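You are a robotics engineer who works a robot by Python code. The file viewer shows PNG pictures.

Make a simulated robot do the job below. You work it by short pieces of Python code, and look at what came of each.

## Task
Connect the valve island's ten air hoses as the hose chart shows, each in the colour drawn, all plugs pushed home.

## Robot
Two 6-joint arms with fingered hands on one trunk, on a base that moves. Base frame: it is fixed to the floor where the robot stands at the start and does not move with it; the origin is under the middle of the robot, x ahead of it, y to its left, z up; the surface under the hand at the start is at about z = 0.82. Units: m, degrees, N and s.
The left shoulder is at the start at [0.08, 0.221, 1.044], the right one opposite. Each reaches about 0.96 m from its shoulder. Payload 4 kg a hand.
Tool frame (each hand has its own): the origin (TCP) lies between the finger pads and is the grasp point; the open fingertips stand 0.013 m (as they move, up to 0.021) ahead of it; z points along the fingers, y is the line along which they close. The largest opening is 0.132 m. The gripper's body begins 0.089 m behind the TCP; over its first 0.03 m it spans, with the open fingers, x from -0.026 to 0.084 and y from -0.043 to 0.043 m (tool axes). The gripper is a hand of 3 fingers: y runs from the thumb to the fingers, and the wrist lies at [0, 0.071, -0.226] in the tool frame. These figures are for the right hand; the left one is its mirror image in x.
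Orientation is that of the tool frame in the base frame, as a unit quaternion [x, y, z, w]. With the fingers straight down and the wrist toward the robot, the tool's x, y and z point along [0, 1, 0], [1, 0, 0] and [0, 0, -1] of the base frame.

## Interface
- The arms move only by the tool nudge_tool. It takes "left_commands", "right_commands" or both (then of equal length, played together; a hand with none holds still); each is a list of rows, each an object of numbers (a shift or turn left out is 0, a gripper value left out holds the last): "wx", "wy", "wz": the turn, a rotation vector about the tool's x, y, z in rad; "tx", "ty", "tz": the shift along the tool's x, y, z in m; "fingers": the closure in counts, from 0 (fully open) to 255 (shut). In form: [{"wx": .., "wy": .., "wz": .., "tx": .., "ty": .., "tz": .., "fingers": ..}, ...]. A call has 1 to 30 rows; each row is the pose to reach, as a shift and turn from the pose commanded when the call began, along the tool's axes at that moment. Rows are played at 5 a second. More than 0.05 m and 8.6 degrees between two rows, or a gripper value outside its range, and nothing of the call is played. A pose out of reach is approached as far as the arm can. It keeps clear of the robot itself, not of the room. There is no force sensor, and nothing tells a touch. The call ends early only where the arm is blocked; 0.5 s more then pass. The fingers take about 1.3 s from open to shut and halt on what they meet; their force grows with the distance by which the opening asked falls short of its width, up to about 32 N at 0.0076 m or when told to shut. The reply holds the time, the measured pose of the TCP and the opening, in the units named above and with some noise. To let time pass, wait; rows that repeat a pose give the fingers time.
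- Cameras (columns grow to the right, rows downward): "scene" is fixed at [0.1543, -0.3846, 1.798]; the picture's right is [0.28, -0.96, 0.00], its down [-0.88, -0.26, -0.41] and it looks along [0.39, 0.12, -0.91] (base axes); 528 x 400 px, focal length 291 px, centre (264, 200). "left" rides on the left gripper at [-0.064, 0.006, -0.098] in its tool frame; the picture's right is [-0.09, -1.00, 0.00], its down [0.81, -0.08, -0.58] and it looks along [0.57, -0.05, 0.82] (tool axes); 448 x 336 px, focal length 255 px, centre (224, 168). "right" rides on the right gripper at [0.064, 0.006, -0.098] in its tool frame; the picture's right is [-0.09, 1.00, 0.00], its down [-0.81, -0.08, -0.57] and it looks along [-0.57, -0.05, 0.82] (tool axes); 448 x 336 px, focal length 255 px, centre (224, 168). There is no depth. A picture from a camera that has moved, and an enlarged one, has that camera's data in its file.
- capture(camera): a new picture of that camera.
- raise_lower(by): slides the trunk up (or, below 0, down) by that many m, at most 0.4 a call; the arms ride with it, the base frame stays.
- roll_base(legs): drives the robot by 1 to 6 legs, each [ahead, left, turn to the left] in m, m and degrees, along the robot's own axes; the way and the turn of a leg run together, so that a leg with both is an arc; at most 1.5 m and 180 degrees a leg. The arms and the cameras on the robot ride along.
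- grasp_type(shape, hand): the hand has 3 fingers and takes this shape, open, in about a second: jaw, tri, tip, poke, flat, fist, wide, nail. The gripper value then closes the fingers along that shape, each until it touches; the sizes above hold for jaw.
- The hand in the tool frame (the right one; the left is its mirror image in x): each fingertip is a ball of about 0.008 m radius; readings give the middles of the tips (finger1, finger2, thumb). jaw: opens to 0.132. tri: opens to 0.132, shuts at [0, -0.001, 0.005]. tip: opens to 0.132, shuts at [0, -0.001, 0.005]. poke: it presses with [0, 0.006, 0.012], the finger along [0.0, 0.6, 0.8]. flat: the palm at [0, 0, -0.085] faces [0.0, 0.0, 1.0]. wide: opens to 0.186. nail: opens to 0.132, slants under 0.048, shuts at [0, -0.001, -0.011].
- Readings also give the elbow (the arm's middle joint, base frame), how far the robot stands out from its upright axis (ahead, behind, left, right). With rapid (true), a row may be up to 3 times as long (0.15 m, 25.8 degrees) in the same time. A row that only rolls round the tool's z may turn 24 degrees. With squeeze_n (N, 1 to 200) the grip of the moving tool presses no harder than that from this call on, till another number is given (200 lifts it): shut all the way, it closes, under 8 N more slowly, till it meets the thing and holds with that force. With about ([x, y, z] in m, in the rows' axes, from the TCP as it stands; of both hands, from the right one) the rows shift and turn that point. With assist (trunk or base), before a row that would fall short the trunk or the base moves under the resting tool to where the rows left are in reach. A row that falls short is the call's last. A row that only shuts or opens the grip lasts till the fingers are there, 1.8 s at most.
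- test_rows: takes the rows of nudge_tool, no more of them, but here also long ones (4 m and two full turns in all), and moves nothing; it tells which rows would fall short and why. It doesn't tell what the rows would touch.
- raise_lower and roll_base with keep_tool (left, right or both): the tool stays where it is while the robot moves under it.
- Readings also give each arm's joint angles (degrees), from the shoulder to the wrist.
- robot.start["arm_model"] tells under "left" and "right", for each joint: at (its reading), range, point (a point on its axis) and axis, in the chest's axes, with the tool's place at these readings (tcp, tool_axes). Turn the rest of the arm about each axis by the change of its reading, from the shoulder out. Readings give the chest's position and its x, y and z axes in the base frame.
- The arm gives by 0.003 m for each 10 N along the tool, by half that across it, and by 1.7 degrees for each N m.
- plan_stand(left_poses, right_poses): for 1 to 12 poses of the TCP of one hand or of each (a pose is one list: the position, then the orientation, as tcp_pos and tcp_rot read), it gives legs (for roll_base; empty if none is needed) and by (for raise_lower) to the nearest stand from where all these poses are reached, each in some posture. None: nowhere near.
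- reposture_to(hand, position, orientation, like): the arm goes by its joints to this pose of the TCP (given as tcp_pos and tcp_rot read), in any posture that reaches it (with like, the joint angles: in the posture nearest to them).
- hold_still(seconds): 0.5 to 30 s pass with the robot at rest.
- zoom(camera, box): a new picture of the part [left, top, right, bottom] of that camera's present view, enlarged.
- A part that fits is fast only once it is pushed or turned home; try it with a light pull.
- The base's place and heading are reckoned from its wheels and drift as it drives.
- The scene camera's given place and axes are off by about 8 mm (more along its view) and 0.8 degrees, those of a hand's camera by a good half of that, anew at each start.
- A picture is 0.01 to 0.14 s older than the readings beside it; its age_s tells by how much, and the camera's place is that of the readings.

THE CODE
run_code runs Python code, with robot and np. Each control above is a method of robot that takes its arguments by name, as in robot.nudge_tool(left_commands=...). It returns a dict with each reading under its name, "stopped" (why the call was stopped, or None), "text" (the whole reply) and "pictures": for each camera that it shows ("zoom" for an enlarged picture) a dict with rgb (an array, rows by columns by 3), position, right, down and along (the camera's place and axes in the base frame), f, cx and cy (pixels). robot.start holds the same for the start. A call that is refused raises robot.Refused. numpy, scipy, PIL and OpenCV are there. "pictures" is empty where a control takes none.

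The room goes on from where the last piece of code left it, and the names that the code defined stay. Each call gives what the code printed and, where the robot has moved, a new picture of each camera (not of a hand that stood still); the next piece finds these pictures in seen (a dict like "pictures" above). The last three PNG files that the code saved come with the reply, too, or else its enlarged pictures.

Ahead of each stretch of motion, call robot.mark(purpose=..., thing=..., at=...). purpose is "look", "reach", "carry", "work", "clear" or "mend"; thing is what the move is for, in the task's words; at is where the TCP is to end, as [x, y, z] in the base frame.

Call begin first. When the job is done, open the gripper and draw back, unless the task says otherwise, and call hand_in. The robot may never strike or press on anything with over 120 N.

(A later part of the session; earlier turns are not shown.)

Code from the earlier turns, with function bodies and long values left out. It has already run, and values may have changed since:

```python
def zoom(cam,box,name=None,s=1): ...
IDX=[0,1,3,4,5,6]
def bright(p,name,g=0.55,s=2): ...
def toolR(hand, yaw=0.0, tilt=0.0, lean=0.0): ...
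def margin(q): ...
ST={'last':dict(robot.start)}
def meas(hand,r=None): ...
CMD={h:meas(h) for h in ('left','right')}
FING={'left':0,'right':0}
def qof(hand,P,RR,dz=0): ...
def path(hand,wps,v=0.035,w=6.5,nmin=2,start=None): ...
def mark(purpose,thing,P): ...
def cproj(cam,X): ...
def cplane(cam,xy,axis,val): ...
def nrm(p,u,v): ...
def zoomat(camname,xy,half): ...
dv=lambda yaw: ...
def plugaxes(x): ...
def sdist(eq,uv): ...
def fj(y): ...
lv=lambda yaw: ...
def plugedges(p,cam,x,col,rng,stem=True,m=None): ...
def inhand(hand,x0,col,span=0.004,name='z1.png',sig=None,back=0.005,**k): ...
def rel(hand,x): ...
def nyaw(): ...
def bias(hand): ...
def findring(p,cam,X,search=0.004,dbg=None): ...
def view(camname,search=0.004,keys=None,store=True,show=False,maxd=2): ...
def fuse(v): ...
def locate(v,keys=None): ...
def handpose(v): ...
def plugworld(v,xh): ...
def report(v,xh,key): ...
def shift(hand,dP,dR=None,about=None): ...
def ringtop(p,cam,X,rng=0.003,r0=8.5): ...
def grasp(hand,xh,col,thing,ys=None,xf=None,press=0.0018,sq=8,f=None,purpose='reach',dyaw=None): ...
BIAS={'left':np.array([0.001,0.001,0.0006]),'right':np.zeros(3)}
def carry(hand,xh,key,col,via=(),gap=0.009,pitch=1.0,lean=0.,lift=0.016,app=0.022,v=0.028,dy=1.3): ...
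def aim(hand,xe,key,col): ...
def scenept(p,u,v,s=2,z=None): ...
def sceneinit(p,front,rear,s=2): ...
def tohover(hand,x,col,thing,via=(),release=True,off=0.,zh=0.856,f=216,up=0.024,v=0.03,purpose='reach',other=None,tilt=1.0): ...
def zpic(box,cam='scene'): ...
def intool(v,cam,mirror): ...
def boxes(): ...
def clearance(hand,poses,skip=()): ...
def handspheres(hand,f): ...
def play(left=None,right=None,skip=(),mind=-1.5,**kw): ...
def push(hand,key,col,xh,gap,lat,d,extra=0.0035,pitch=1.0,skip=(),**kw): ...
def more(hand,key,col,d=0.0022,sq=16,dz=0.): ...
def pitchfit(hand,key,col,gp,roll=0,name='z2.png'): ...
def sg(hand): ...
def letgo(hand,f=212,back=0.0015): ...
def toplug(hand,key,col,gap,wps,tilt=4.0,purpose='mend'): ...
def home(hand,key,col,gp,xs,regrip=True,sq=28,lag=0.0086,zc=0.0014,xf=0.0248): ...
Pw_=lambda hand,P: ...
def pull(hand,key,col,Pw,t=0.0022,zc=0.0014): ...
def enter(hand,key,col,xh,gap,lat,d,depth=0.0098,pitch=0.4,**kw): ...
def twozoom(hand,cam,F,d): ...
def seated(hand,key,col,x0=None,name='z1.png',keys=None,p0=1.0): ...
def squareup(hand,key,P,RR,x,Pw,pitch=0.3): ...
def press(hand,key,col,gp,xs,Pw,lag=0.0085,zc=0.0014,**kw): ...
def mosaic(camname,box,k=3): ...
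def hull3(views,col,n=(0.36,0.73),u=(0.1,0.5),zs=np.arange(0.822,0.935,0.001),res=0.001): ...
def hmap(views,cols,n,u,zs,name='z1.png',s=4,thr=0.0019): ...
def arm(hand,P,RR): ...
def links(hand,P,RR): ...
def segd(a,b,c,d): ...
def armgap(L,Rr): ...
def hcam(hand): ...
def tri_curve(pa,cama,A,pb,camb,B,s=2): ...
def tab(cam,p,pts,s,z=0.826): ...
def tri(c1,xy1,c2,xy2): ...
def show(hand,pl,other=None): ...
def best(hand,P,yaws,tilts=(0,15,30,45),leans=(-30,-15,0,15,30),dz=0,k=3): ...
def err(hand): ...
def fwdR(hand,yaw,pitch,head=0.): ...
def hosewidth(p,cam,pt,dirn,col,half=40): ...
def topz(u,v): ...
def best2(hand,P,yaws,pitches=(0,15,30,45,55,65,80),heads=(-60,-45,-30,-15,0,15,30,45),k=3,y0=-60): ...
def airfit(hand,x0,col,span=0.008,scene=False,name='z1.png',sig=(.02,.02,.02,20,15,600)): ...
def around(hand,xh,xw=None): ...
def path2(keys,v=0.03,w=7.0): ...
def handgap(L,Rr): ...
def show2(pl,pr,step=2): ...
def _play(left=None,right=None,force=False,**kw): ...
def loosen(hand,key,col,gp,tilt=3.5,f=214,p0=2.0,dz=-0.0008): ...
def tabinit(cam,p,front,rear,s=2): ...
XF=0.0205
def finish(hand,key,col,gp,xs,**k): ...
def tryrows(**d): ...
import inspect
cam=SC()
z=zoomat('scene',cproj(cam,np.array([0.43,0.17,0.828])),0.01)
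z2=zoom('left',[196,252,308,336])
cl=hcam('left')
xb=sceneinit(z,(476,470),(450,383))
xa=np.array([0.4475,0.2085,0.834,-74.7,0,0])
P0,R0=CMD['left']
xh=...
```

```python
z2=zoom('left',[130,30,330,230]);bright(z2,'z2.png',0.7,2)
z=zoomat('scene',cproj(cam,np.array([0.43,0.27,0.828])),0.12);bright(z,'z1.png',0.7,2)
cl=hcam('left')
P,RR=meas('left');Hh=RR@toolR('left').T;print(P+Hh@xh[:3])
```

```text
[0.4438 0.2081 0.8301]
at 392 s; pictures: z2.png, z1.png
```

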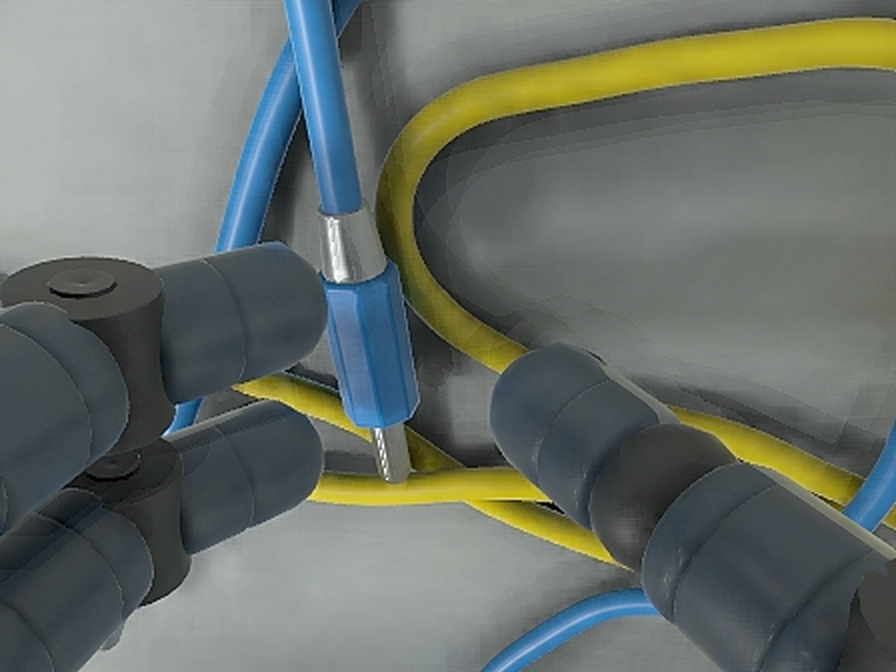

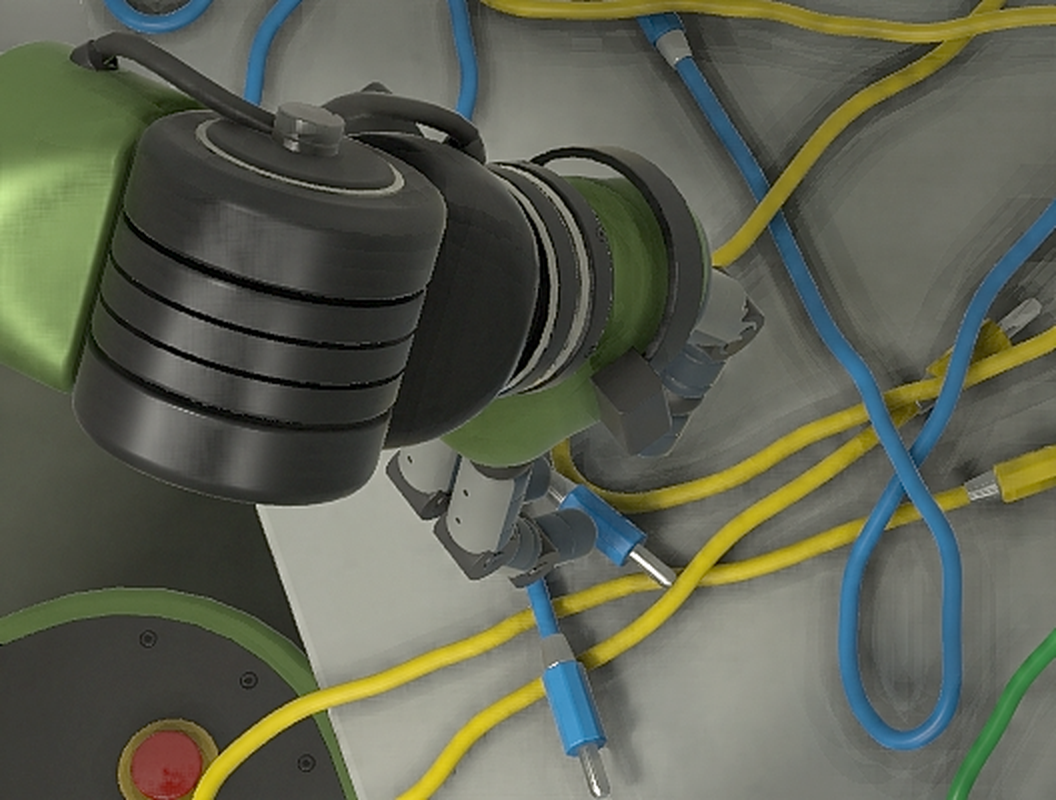

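```python
F=P+Hh@xh[:3];d=Hh@plugaxes(xh)[:,0];yw=np.degrees(np.arctan2(d[1],d[0]));print(F,yw)
def inplug(pts,zz,p=z2,c=cl):
    for a in pts:
        X=cplane(c,nrm(p,a[0]/2,a[1]/2),2,zz);print(a,X.round(4),'along %.1f left %.1f'%((X-F)@dv(yw)*1e3,(X-F)@lv(yw)*1e3))
print('Y2');inplug([(440,125),(397,190),(398,240),(415,290),(450,330),(500,358)],0.825)
print('Y3 left');inplug([(245,382),(300,398),(345,420),(420,450)],0.825)
print('B4 lower');inplug([(290,80),(260,150),(237,235),(185,415)],0.826)
print('B4 top');inplug([(310,20),(325,110),(342,200)],0.831)
```

```text
[0.4438 0.2081 0.8301] -62.31877234235996
Y2
(440, 125) [0.438  0.2549 0.825 ] along -44.1 left 16.7
(397, 190) [0.4352 0.2437 0.825 ] along -35.5 left 8.9
(398, 240) [0.438  0.2362 0.825 ] along -27.6 left 7.9
(415, 290) [0.4434 0.229  0.825 ] along -18.7 left 9.4
(450, 330) [0.4515 0.2242 0.825 ] along -10.7 left 14.3
(500, 358) [0.4616 0.2221 0.825 ] along -4.2 left 22.3
Y3 left
(245, 382) [0.4211 0.2022 0.825 ] along -5.3 left -22.8
(300, 398) [0.4311 0.2023 0.825 ] along -0.7 left -13.9
(345, 420) [0.4401 0.2006 0.825 ] along 4.9 left -6.8
(420, 450) [0.4552 0.199  0.825 ] along 13.4 left 5.9
B4 lower
(290, 80) [0.4158 0.2535 0.826 ] along -53.2 left -3.6
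(260, 150) [0.4141 0.2426 0.826 ] along -44.3 left -10.2
(237, 235) [0.4139 0.2286 0.826 ] along -32.0 left -17.0
(185, 415) [0.4126 0.1923 0.826 ] along -0.5 left -35.0
B4 top
(310, 20) [0.4167 0.2628 0.831 ] along -61.0 left 1.5
(325, 110) [0.4217 0.2527 0.831 ] along -49.7 left 1.2
(342, 200) [0.4276 0.2414 0.831 ] along -37.0 left 1.1
at 392 s; pictures: none, as the robot has not moved
```

```python
G=F-dv(yw)*0.057+lv(yw)*0.0013;Rg=toolR('left',yw,1)
g=np.r_[G[:2],0.8358]-BIAS['left']*[0.3,0.6,0]
pl=path('left',[(g+[0,0,0.018],Rg,218,0.02),(g,Rg,218,0.008)])
mark('reach','blue hose (uncross its legs)',g)
r=play(left=pl+[(g,Rg,247),(g,Rg,247)]+path('left',[(g+[-0.002,0,0.016],Rg,247,0.006)],start=(g,Rg))[:0],squeeze_n=8)
print(r['left_fingertips'])
z2=zoom('left',[130,70,310,250]);bright(z2,'z2.png',0.7,2)
```

```text
left at [0.4191 0.2592 0.8372] err mm [1.  0.6 1.4] deg [-0.08 -0.01  0.06] open 0.0072
[[-0.0124, 0.0093, 0.0047], [0.0125, 0.0121, 0.0027], [-0.0007, -0.0091, 0.0037]]
at 395 s; pictures: scene, left, z2.png
```

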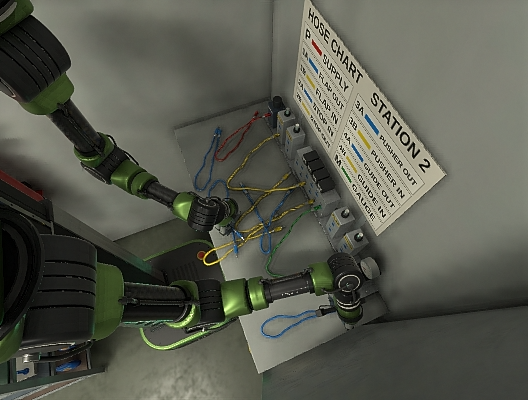

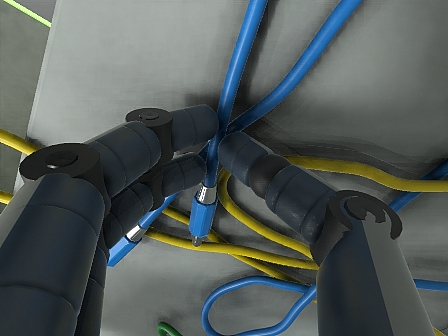

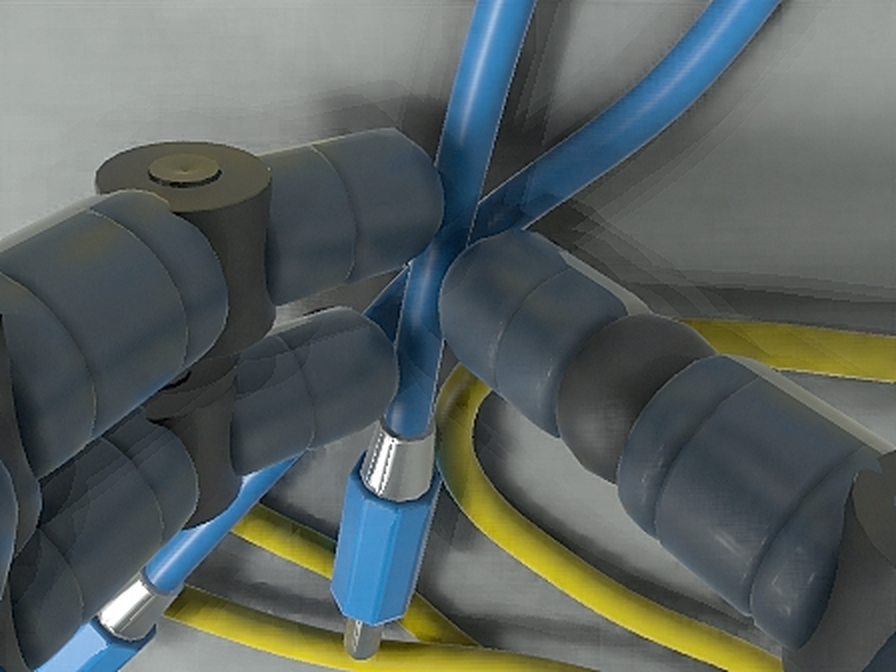

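```python
mark('carry','blue hose (uncross its legs)',[0.372,0.275,0.84])
r=play(left=path('left',[(g+[-0.001,0,0.004],Rg,250,0.003),(g+[-0.004,0.001,0.026],Rg,250,0.008)]))
print(r['left_fingertips'])
z2=zoom('left',[110,70,330,290]);bright(z2,'z2.png',0.7,2)
```

```text
left at [0.416  0.2612 0.8608] err mm [ 1.8  1.6 -1. ] deg [ 0.01 -0.25  0.07] open 0.0063
[[-0.012, 0.0078, 0.0044], [0.0119, 0.0122, 0.0035], [-0.0007, -0.0091, 0.0037]]
at 397 s; pictures: scene, left, z2.png
```

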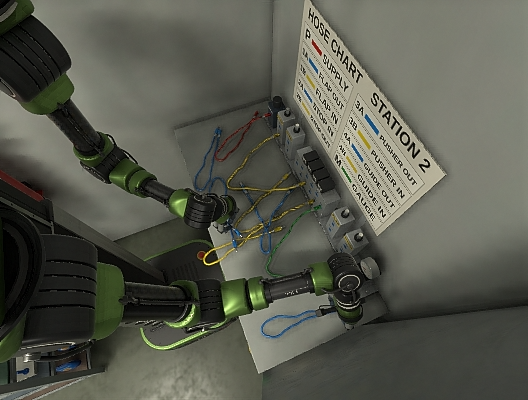

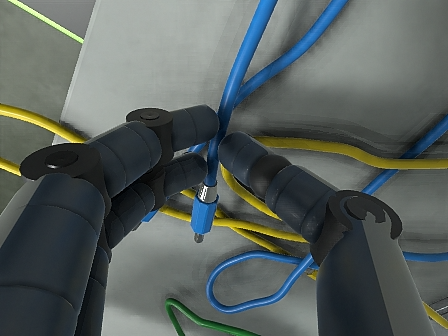

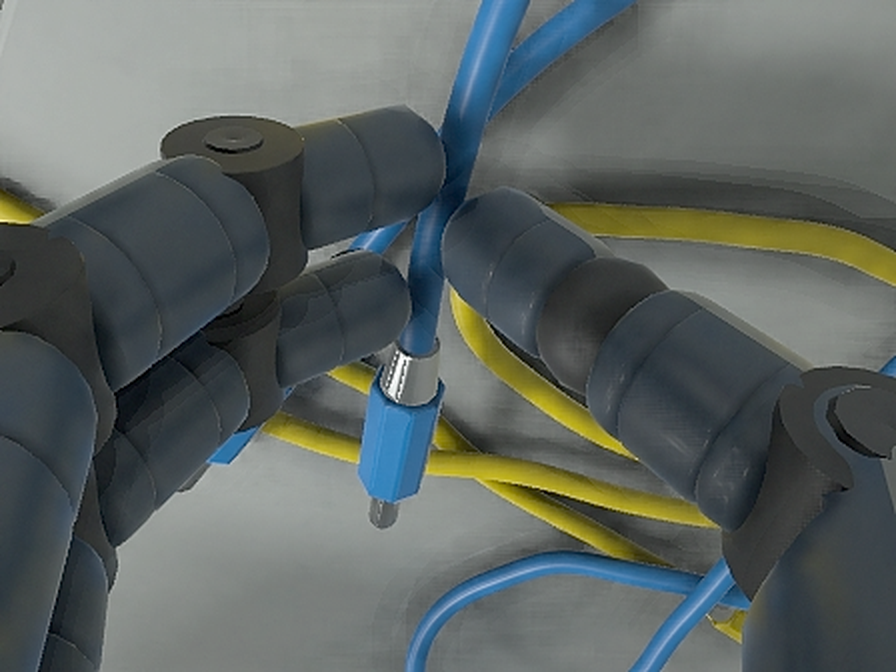

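```python
Rd=toolR('left',-97,1);Pd=np.array([0.369,0.279,0.8385])
mark('carry','blue hose (uncross its legs)',Pd)
r=play(left=path('left',[([0.385,0.270,0.862],toolR('left',-85,1),250,0.02),(Pd+[0,0,0.008],Rd,250,0.015),(Pd,Rd,250,0.006)]))
mark('clear','blue hose',Pd+[0,0,0.025])
play(left=[(Pd,Rd,205),(Pd,Rd,205)])
xb=np.array([0.4097,0.157,0.830,-94.8,-8,0])
g=xb[:3]-XF*dv(xb[3]);hov=np.r_[g[:2],0.864]-BIAS['left'];Rh=toolR('left',xb[3],6)
mark('reach','blue hose plug for GUIDE OUT',hov)
r=play(left=path('left',[(Pd+[0.001,-0.003,0.028],Rd,212,0.014),(hov,Rh,212,0.025)]))
xh=inhand('left',rel('left',xb),'blue',span=0.008,sig=[.02,.02,.004,20,10,600],back=0.008)
z=zoomat('scene',cproj(cam,np.array([0.41,0.27,0.828])),0.12);bright(z,'z2.png',0.7,2)
```

```text
left at [0.3712 0.2804 0.8373] err mm [ 2.2  1.4 -1.2] deg [ 0.12 -0.12  0.27] open 0.0062
left at [0.3713 0.2803 0.8372] err mm [ 2.3  1.3 -1.3] deg [ 0.12 -0.12  0.27] open 0.0253
left at [0.4114 0.1773 0.8615] err mm [ 1.   0.9 -1.9] deg [ 0.6  -0.07  0.02] open 0.0217
plug [ 0.0088 -0.0028 -0.0306] yaw 0.1 pitch -14.8 roll 21 n [50, 8, 0] med res 0.34 score 0.19
at 402 s; pictures: scene, left, z1.png, z2.png
```

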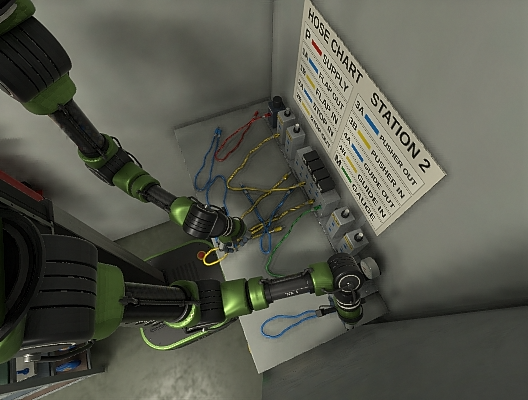

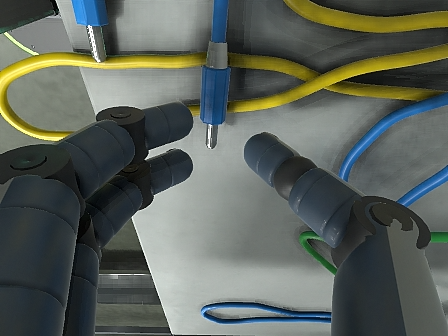

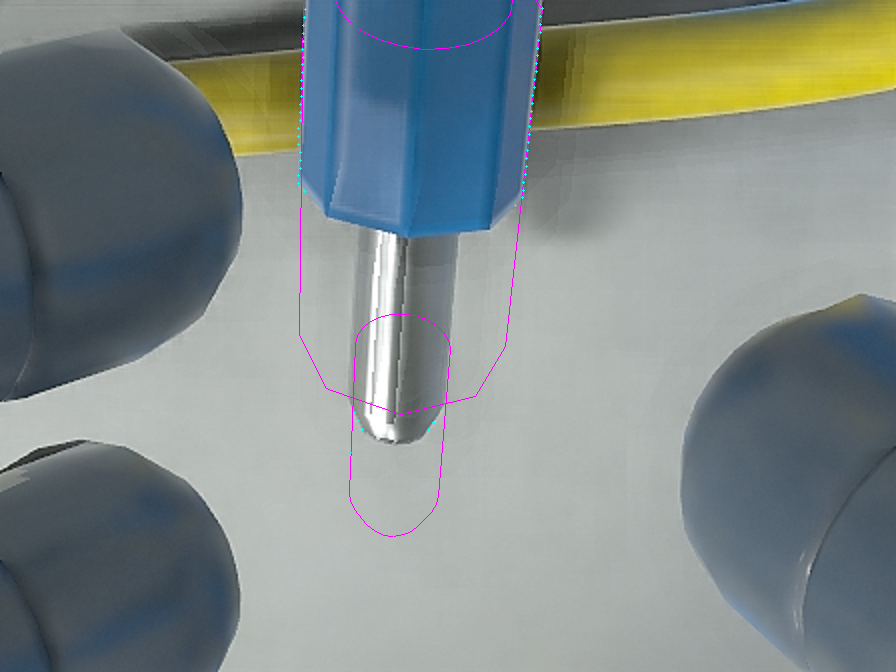

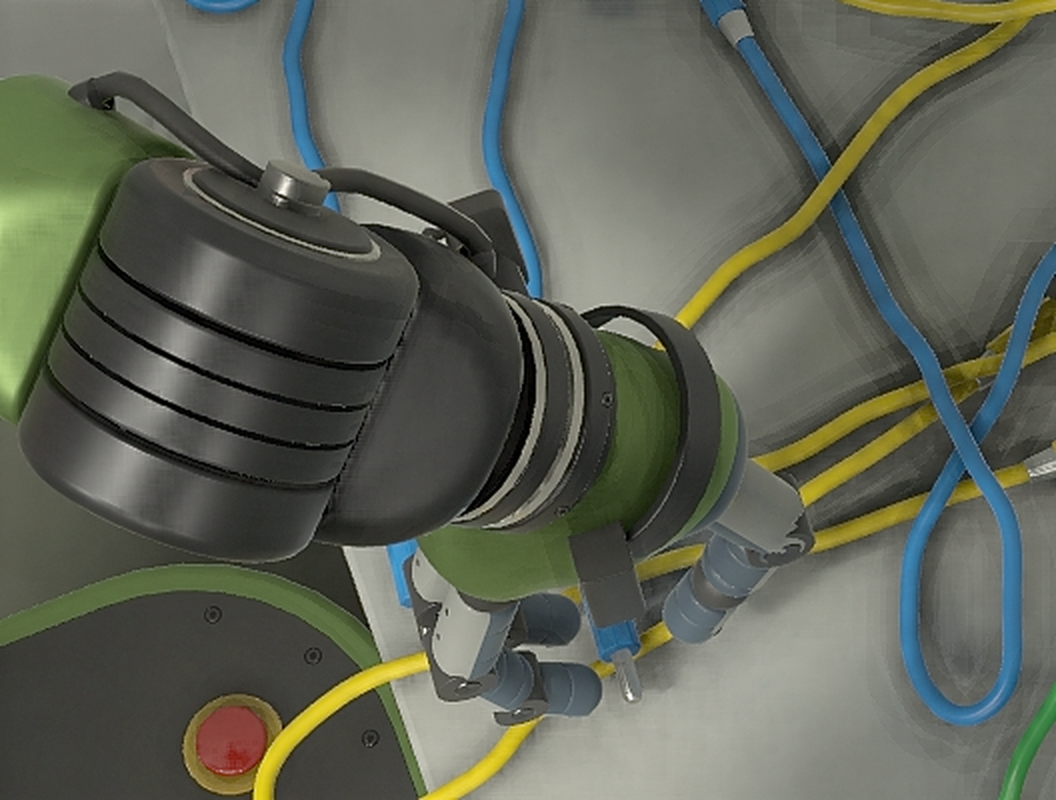

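```python
xb=np.array([0.4105,0.172,0.834,-94.8,0,0])
xh=inhand('left',rel('left',xb),'blue',span=0.008,sig=[.02,.02,.004,20,10,600],back=0.008)
xh=inhand('left',xh,'blue',span=0.002,sig=[.02,.02,.004,20,10,600],back=0.008)
def inworld(hand,xh):
    P,RR=meas(hand);Hh=RR@toolR(hand).T;d=Hh@plugaxes(xh)[:,0]
    return np.r_[P+Hh@xh[:3],np.degrees(np.arctan2(d[1],d[0])),np.degrees(np.arcsin(d[2])),xh[5]]
xw=inworld('left',xh);print(xw);F=xw[:3];yw=xw[3]
z2=zoom('left',[130,20,310,200]);bright(z2,'z2.png',0.7,2);cl=hcam('left')
```

```text
plug [-0.0039 -0.0029 -0.0257] yaw -0.2 pitch -0.6 roll 21 n [112, 54, 0] med res 0.22 score 0.71
plug [-0.0039 -0.0029 -0.0254] yaw -0.3 pitch 1.2 roll 21 n [136, 33, 17] med res 0.23 score 0.85
[  0.4086   0.1791   0.8359 -95.0427   6.569   21.1781]
at 402 s; pictures: z1.png, z2.png
```

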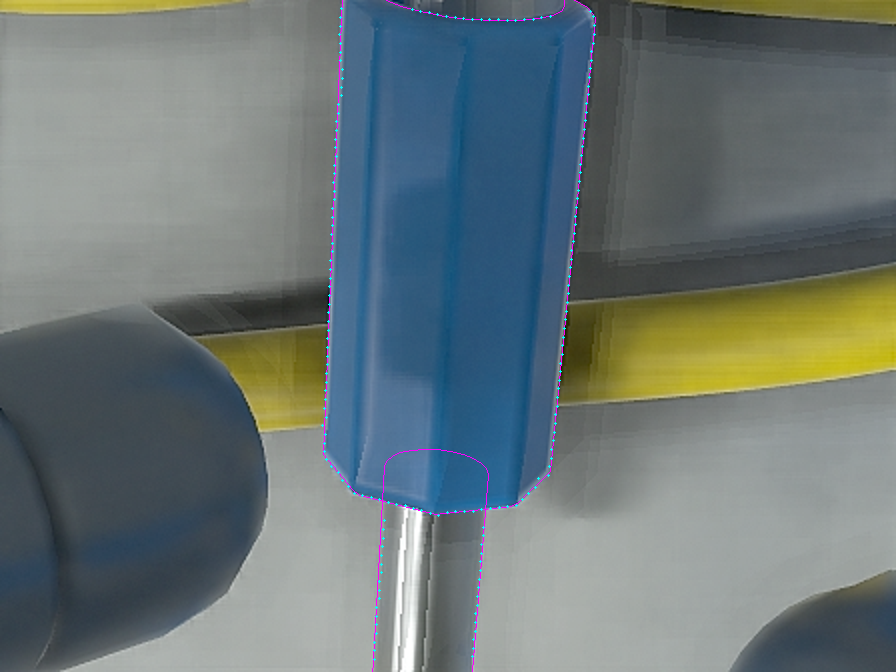

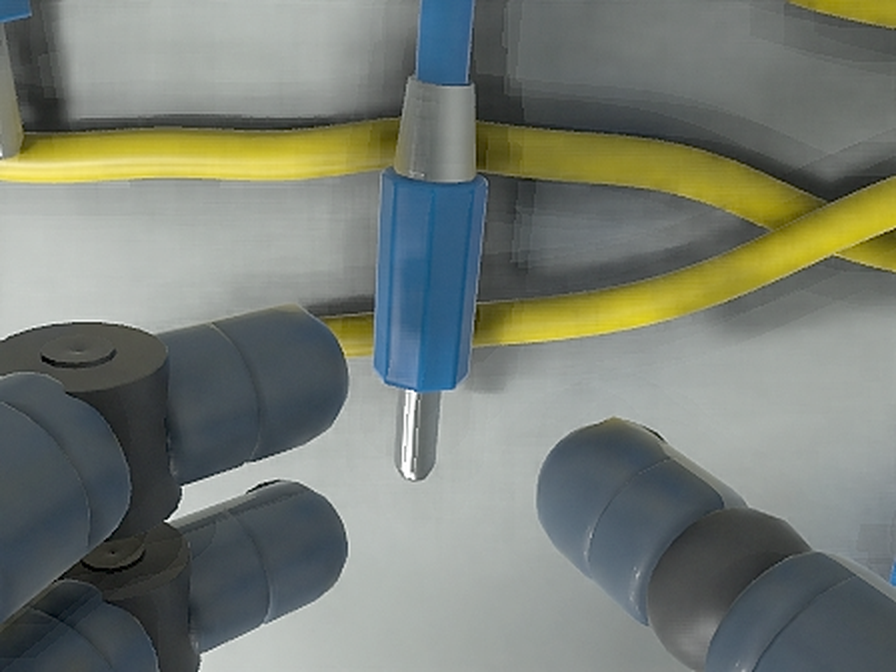

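```python
inplug([(300,157),(380,150),(520,148),(600,153)],0.825,z2,cl);inplug([(350,337),(520,322),(600,312)],0.825,z2,cl)
def graspw(hand,xh,col,thing,xf=None,depth=-0.0062,dp=0.,sq=8,pre=0.012,f=None,purpose='reach',yc=None,dyaw=0.):
    """grasp a plug in any pose; dp: pitch that the plug shall have in the hand"""
    xf=xf or XF;yc=0.0007*(1 if hand=='left' else -1) if yc is None else yc;f=f or FING[hand]
    g,Rg=around(hand,xh,[xf,yc,depth+xf*np.radians(dp),dyaw,dp,0])
    mark(purpose,thing,g)
    r=play(**{hand:path(hand,[(g-Rg[:,2]*pre,Rg,f,0.012),(g,Rg,f,0.006)])+[(g,Rg,255)]*2},squeeze_n=sq);print(r[hand+'_fingertips'])
    return inhand(hand,[xf,yc,-0.0068,0,-1,xh[5]],col,span=0.004,dyaw=8,sig=[.01,.01,.002,10,3,600])
xh=graspw('left',xh,'blue','blue hose plug for GUIDE OUT',xf=0.021,depth=-0.0052,dp=3)
print(xh)
```

```text
(300, 157) [0.3925 0.2038 0.825 ] along -23.2 left -18.3
(380, 150) [0.4027 0.2047 0.825 ] along -25.0 left -8.2
(520, 148) [0.4204 0.205  0.825 ] along -26.9 left 9.4
(600, 153) [0.4305 0.2045 0.825 ] along -27.2 left 19.5
(350, 337) [0.3969 0.1786 0.825 ] along 1.6 left -11.6
(520, 322) [0.4213 0.1811 0.825 ] along -3.1 left 12.5
(600, 312) [0.4325 0.1827 0.825 ] along -5.7 left 23.5
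left at [0.4112 0.1983 0.8381] err mm [ 2.4 -0.8 -2.2] deg [-0.02 -0.24  0.29] open 0.0048
[[-0.0122, 0.0114, 0.006], [0.0117, 0.0119, 0.0057], [0.0007, -0.0135, 0.0034]]
plug [ 0.0198  0.0019 -0.0053] yaw 3.5 pitch 0.5 roll -22 n [83, 42, 14] med res 0.37 score 0.65
[  0.0198   0.0019  -0.0053   3.4737   0.4867 -22.3551]
at 405 s; pictures: scene, left, z1.png
```

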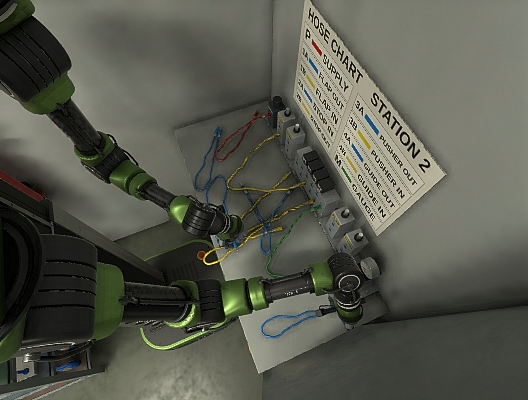

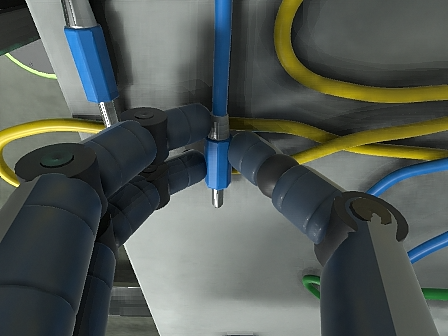

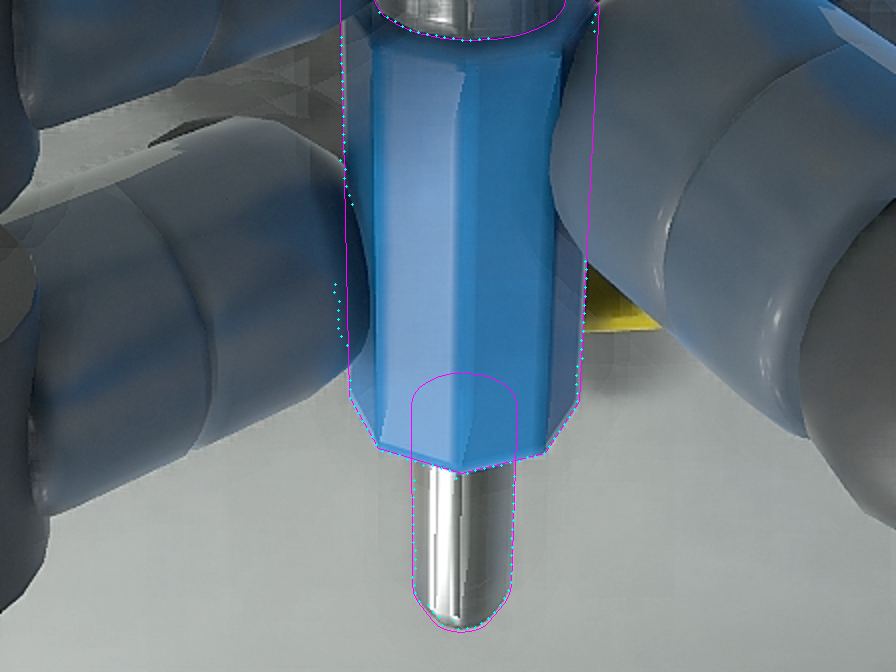

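```python
via=[([0.44,0.212,0.885],toolR('left',-88,3)),([0.52,0.235,0.915],toolR('left',-68,3)),([0.60,0.29,0.92],toolR('left',-45,2)),([0.645,0.385,0.905],toolR('left',-20,1))]
xh,gap,lat,d=carry('left',xh,'GUIDE OUT','blue',via=via,dy=0.3,v=0.026,app=0.018)
z=zoom('scene',[190,130,335,275]);bright(z,'z2.png',0.7,2)
```

```text
left near: {'GUIDE': 13.0}
left at [0.6824 0.4547 0.872 ] err mm [0.4 2.9 0.5] deg [ 0.17 -0.16 -0.17] open 0.0052
[[-0.0122, 0.0114, 0.006], [0.0119, 0.0103, 0.0064], [0.0007, -0.0135, 0.0034]]
plug [ 0.0198  0.0019 -0.0052] yaw 3.6 pitch 1.2 roll -19 n [83, 43, 20] med res 0.30 score 0.77
left {'GUIDE IN': [0.86, 0.4, 8.59, 118], 'GUIDE OUT': [0.89, 0.21, 8.58, 112]}
GUIDE OUT tip gap 9.7 mm, off u 0.71 z 0.38, yaw -0.4 pitch 1.8; body gap 25.4 | hand-cmd [0.3 1.8 0.4]
at 410 s; pictures: scene, left, z1.png, z2.png
```

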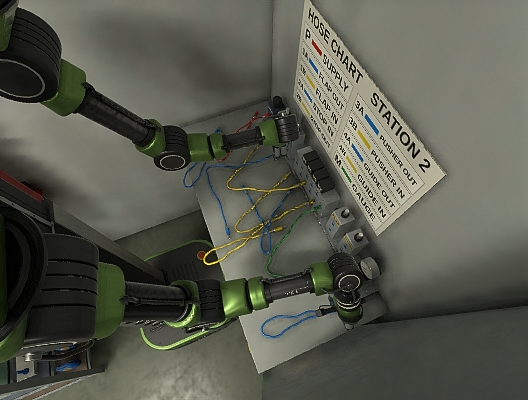

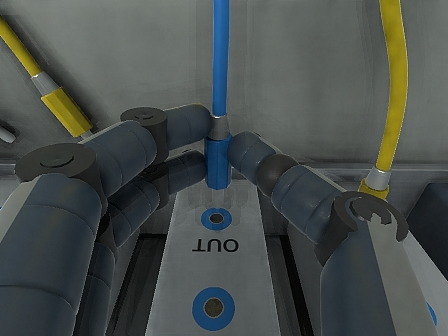

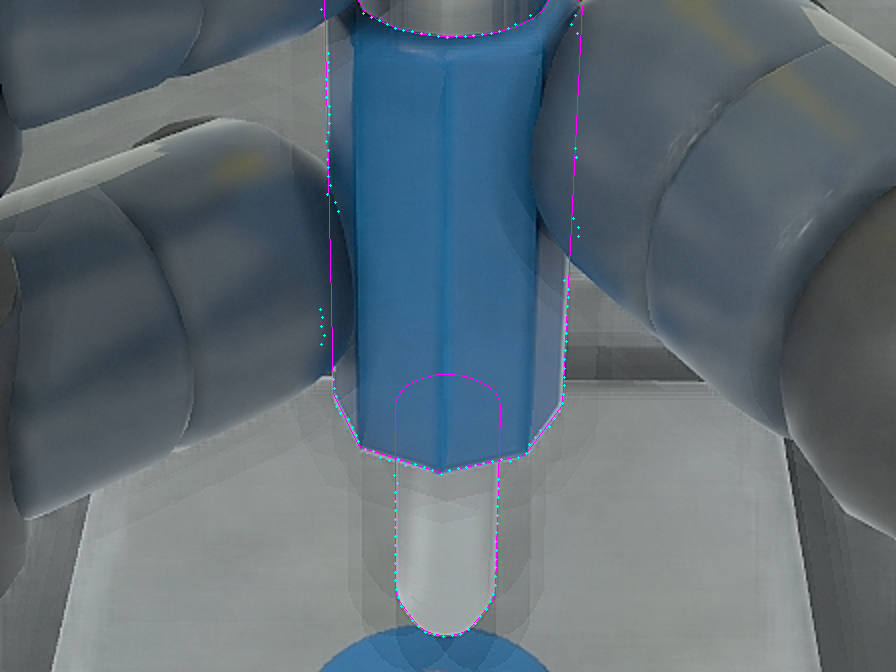

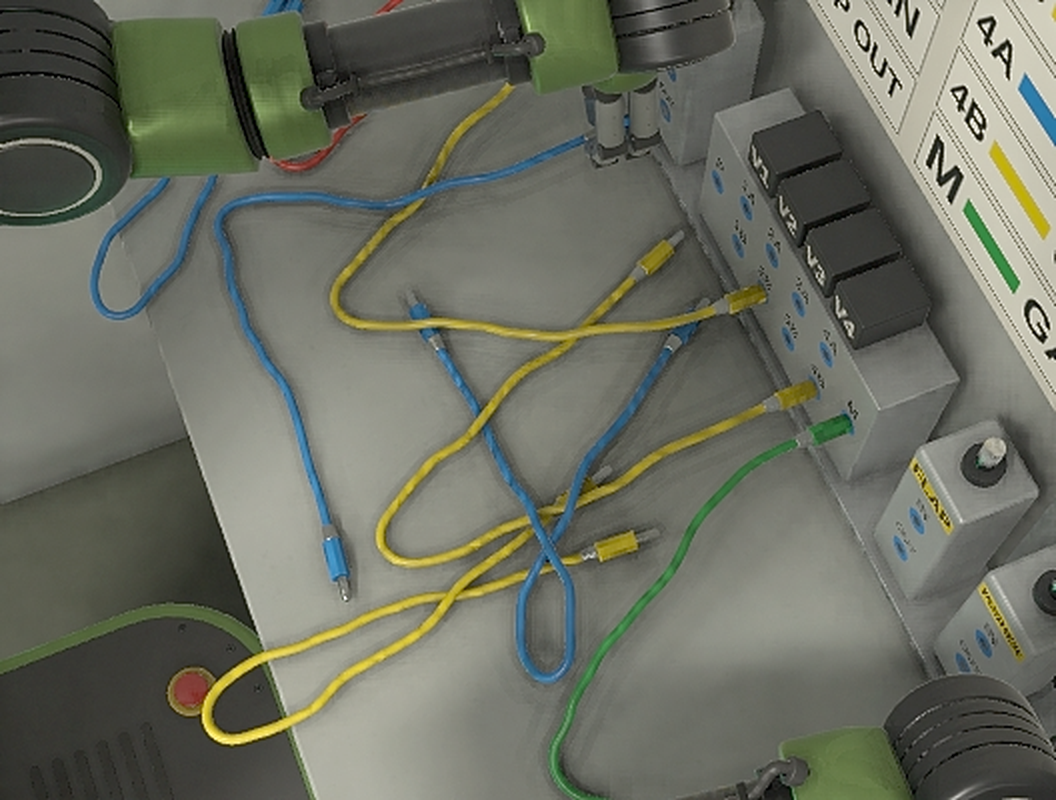

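```python
gp,xs,Pw=enter('left','GUIDE OUT','blue',xh,gap,lat,d)
```

```text
left near: {'GUIDE': -1.1, 'island': 10.6}
left at [0.7017 0.452  0.8719] err mm [ 0.1  1.4 -0.1] deg [ 0.03 -0.17 -0.04] open 0.0052
[[-0.0122, 0.0114, 0.006], [0.0125, 0.0111, 0.0064], [0.0007, -0.0135, 0.0034]]
GUIDE OUT body gap -3.1 mm off [-0.  0.] yaw -0.4 pitch 2.6 nfer 0 ring (8.474, 68) | in hand [29.4  2.2 -4.5] [3.  3.3] hand-socket [-26.3   0.    4.9] hand-cmd [-0.3  2.2 -0.1]
at 412 s; pictures: scene, left, z1.png
```

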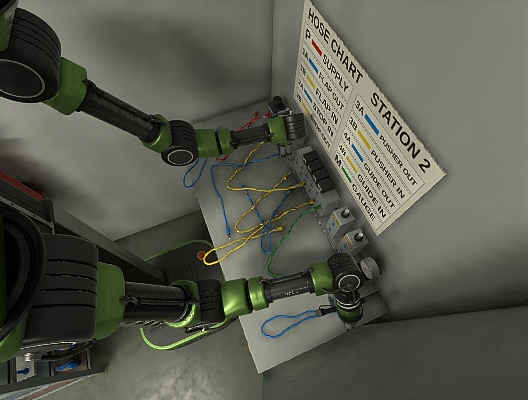

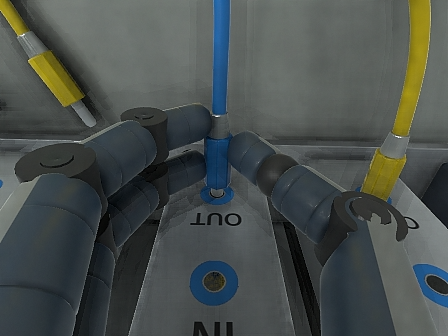

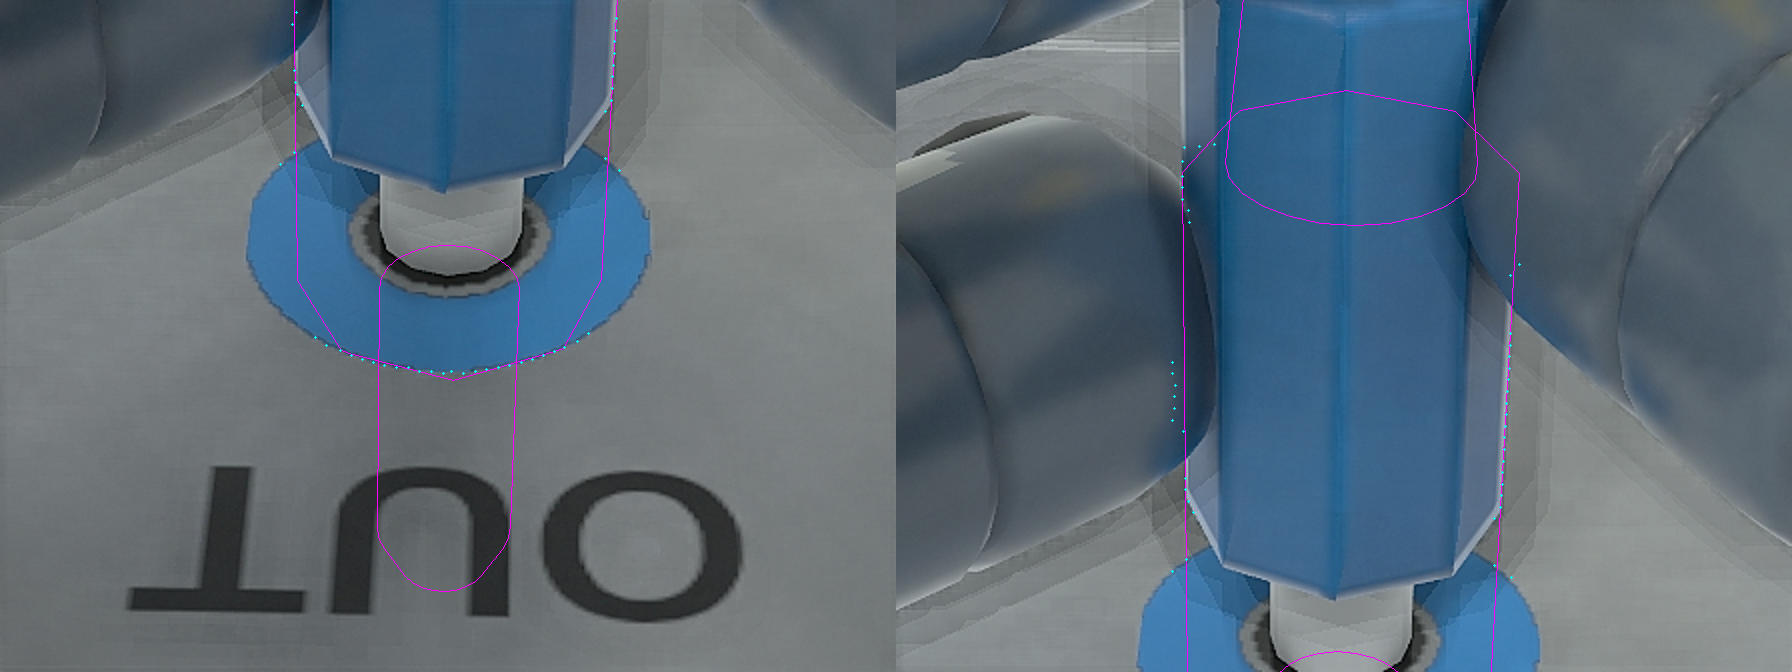

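```python
src=inspect.getsource(plugedges)
old="            if k=='body':\n                if a<0.22 or a-b<0.15: continue\n"
new=("            if k=='body' and col=='blue' and ST.get('ringat') is not None and sdist(RH,(P[i]+N[i]*rr*0.6)[None])[0]<rr*0.9:\n"
"                if rng>0.0012 or abs(sdist(RH,P[i][None])[0])<rr*1.1 or sdist(RI,P[i][None])[0]<rr*1.1: continue\n"
"                gw=g[i]*np.exp(-0.5*(t/rr)**2);pk=[j for j in range(1,len(t)-1) if g[i,j]>=g[i,j-1] and g[i,j]>g[i,j+1] and gw[j]>0.6*gw.max() and g[i,j]>1.5]\n"
"                if not pk: continue\n"
"                j=pk[-1]\n"
"            elif k=='body':\n                if a<0.22 or a-b<0.15: continue\n")
assert old in src
src=src.replace(old,new).replace("    for k in ('body','stem','fer'):\n","    if ST.get('ringat') is not None:\n        an=np.linspace(0,2*np.pi,40);D=np.c_[0*an,np.cos(an),np.sin(an)];RH=hull(p,cam,ST['ringat']+D*0.0085)[1];RI=hull(p,cam,ST['ringat']+D*0.0043)[1]\n    for k in ('body','stem','fer'):\n")
SRC={'plugedges':src};exec(src)
s2=inspect.getsource(seated)
old="    pc=twozoom(hand,cam,S-nn*g0,nn);best=None\n"
new=("    if col=='blue' and x0 is None:\n"
"        gs=np.arange(0.015,0.065,0.0001);cm=colmask(bil(z['rgb'],pix(z,cproj(cam,S-gs[:,None]*nn+[0,0,0.0048]))[None])[0],col)\n"
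"        ok=np.nonzero(np.convolve(cm<0.35,np.ones(40),'valid')>=40)[0];g0=gs[ok[0]]-0.026 if len(ok) else 0.\n"
"    ST['ringat']=S\n"+old)
s2=s2.replace(old,new).replace("    ST['seat']=x\n","    ST['seat']=x;ST['ringat']=None\n");SRC['seated']=s2;exec(s2)
gp,xs,Pw=seated('left','GUIDE OUT','blue')
```

```text
GUIDE OUT body gap 6.6 mm off [ 0.2 -0.2] yaw -0.3 pitch 2.5 nfer 22 ring (8.477, 68) | in hand [19.7  1.6 -4.8] [3.2 3.3] hand-socket [-26.3   0.    4.9] hand-cmd [-0.3  2.2 -0.1]
at 412 s; pictures: z1.png
```

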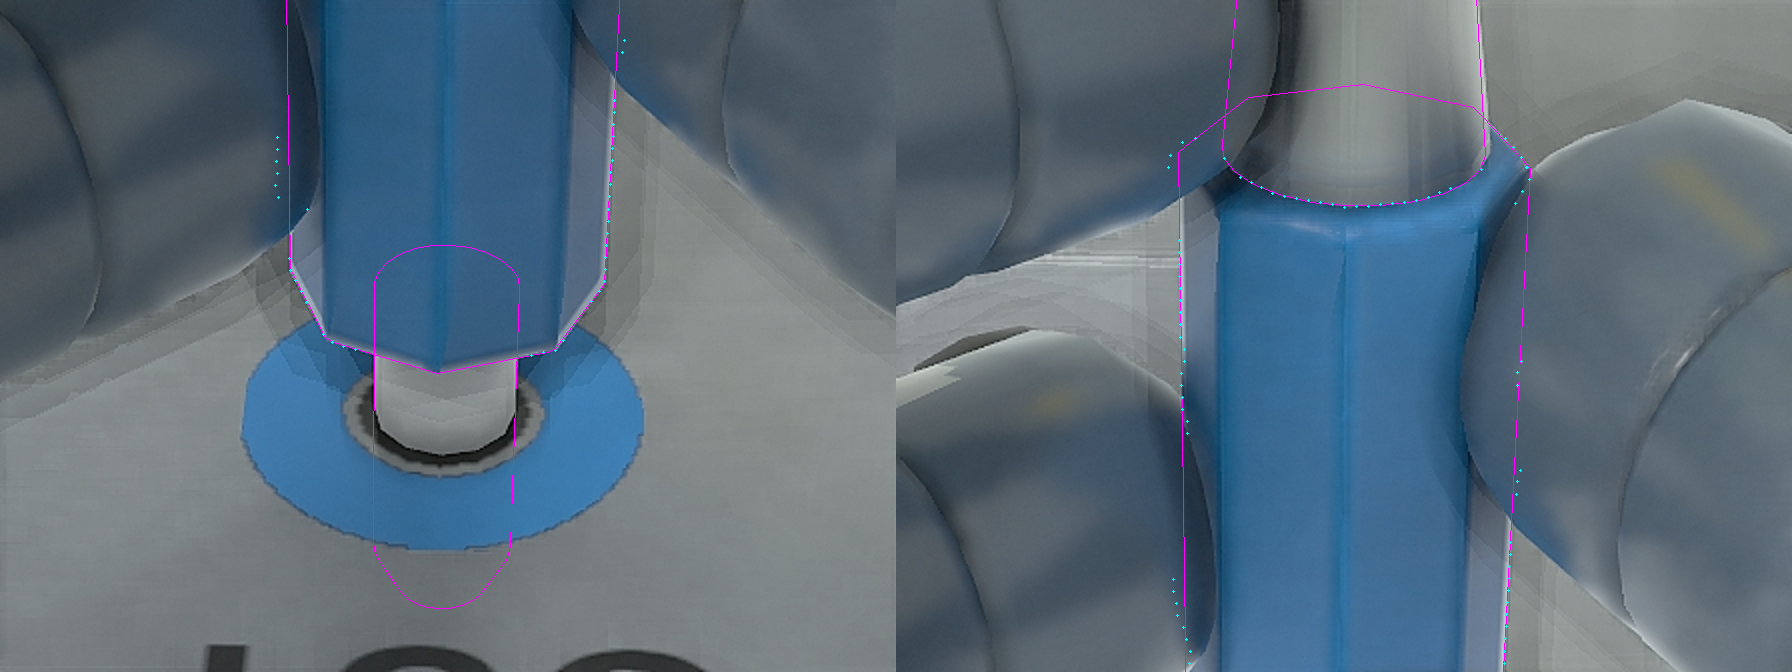

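```python
gp,xs,Pw=loosen('left','GUIDE OUT','blue',gp,tilt=3.2,dz=-0.003)
```

```text
left near: {'GUIDE': -1.1, 'island': 9.1}
left at [0.6952 0.4537 0.8694] err mm [0.2 2.9 1.6] deg [ 0.22 -0.3  -0.05] open 0.0222
GUIDE OUT body gap 6.4 mm off [ 0.1 -0.4] yaw 0.1 pitch 3.7 nfer 26 ring (8.469, 68) | in hand [25.2  1.  -4.1] [2.6 0.2] hand-socket [-31.8   0.5   2.1] hand-cmd [0.9 2.4 1.3]
at 413 s; pictures: scene, left, z1.png
```

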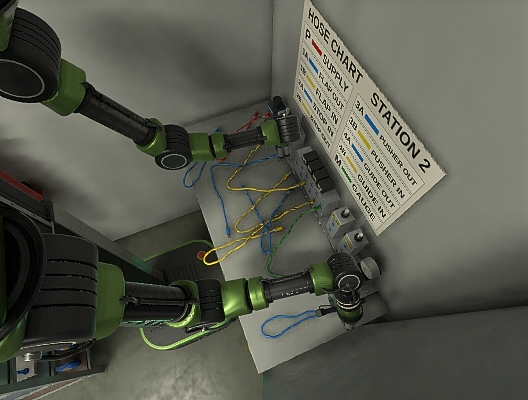

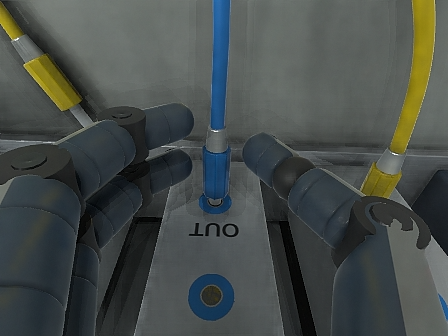

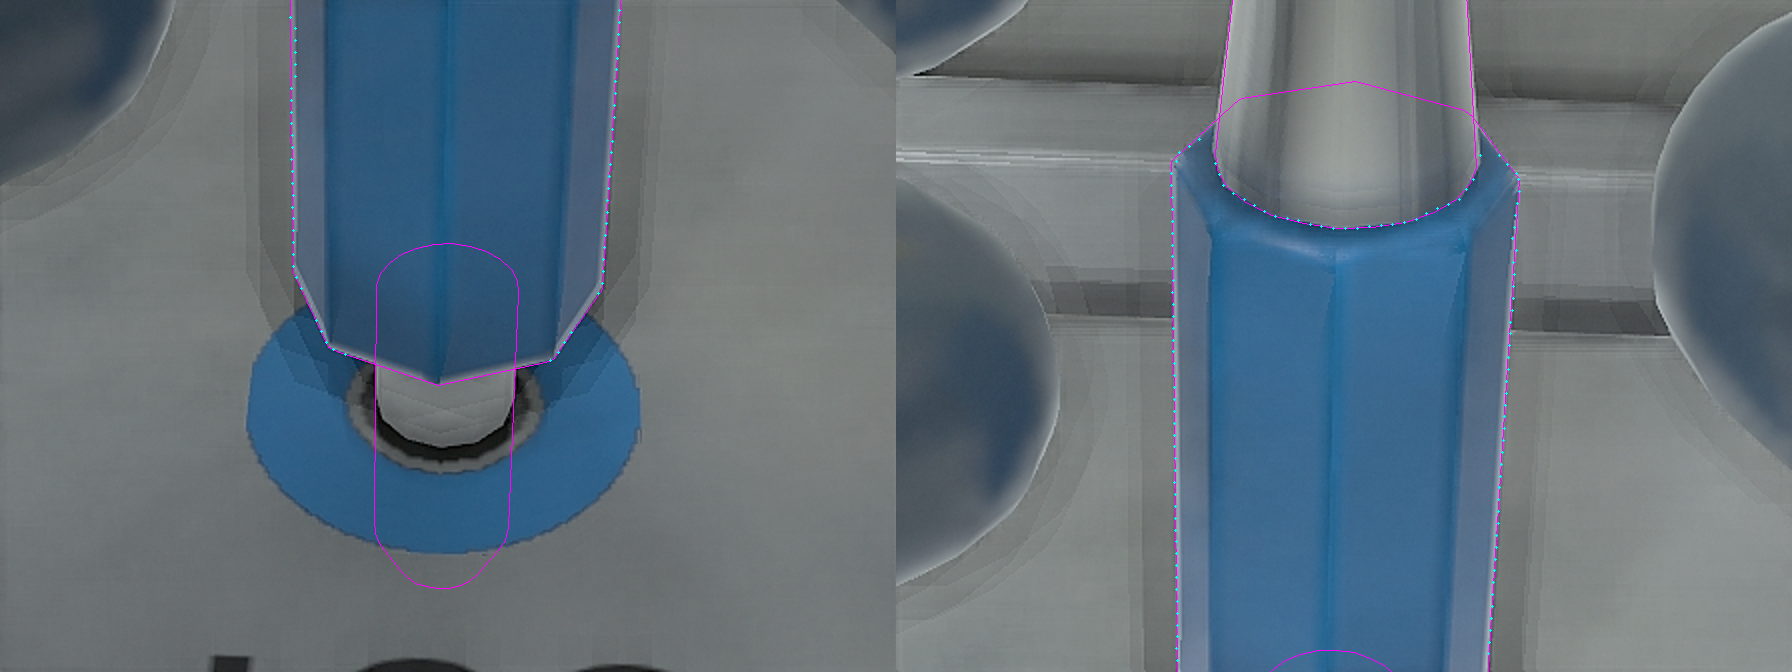

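```python
gp,xs,Pw=finish('left','GUIDE OUT','blue',gp,xs,sq=26)
```

```text
at home: {'GUIDE': 3.9, 'island': 11.6}
left near: {'STOP': 13.8, 'GUIDE': -2.8, 'island': 6.8}
left at [0.7043 0.452  0.8685] err mm [-6.5  2.2 -2.6] deg [0.31 0.62 0.26] open 0.0083
[[-0.0119, 0.0092, 0.0042], [0.0127, 0.0113, 0.0046], [0.0008, -0.0118, 0.0031]]
GUIDE OUT body gap -0.7 mm off [-0.1 -0. ] yaw 0.2 pitch 0.6 nfer 22 ring (8.466, 68) | in hand [24.4  1.7 -2.4] [ 2.5 -2. ] hand-socket [-23.8  -0.5   1.2] hand-cmd [-6.9  2.5 -2.9]
left near: {'STOP': 14.8, 'GUIDE': -1.4, 'island': 7.4}
left at [0.7028 0.4518 0.8674] err mm [ 3.2  1.8 -2.3] deg [ 0.22 -0.3   0.2 ] open 0.0083
GUIDE OUT body gap -0.7 mm off [-0.1 -0. ] yaw 0.7 pitch 0.4 nfer 23 ring (8.456, 68) | in hand [25.4  2.  -3. ] [ 3. -3.] hand-socket [-24.9  -0.8   1.4] hand-cmd [ 3.2  2.  -1.2]
DONE GUIDE OUT
at 418 s; pictures: scene, left, z1.png, z2.png
```

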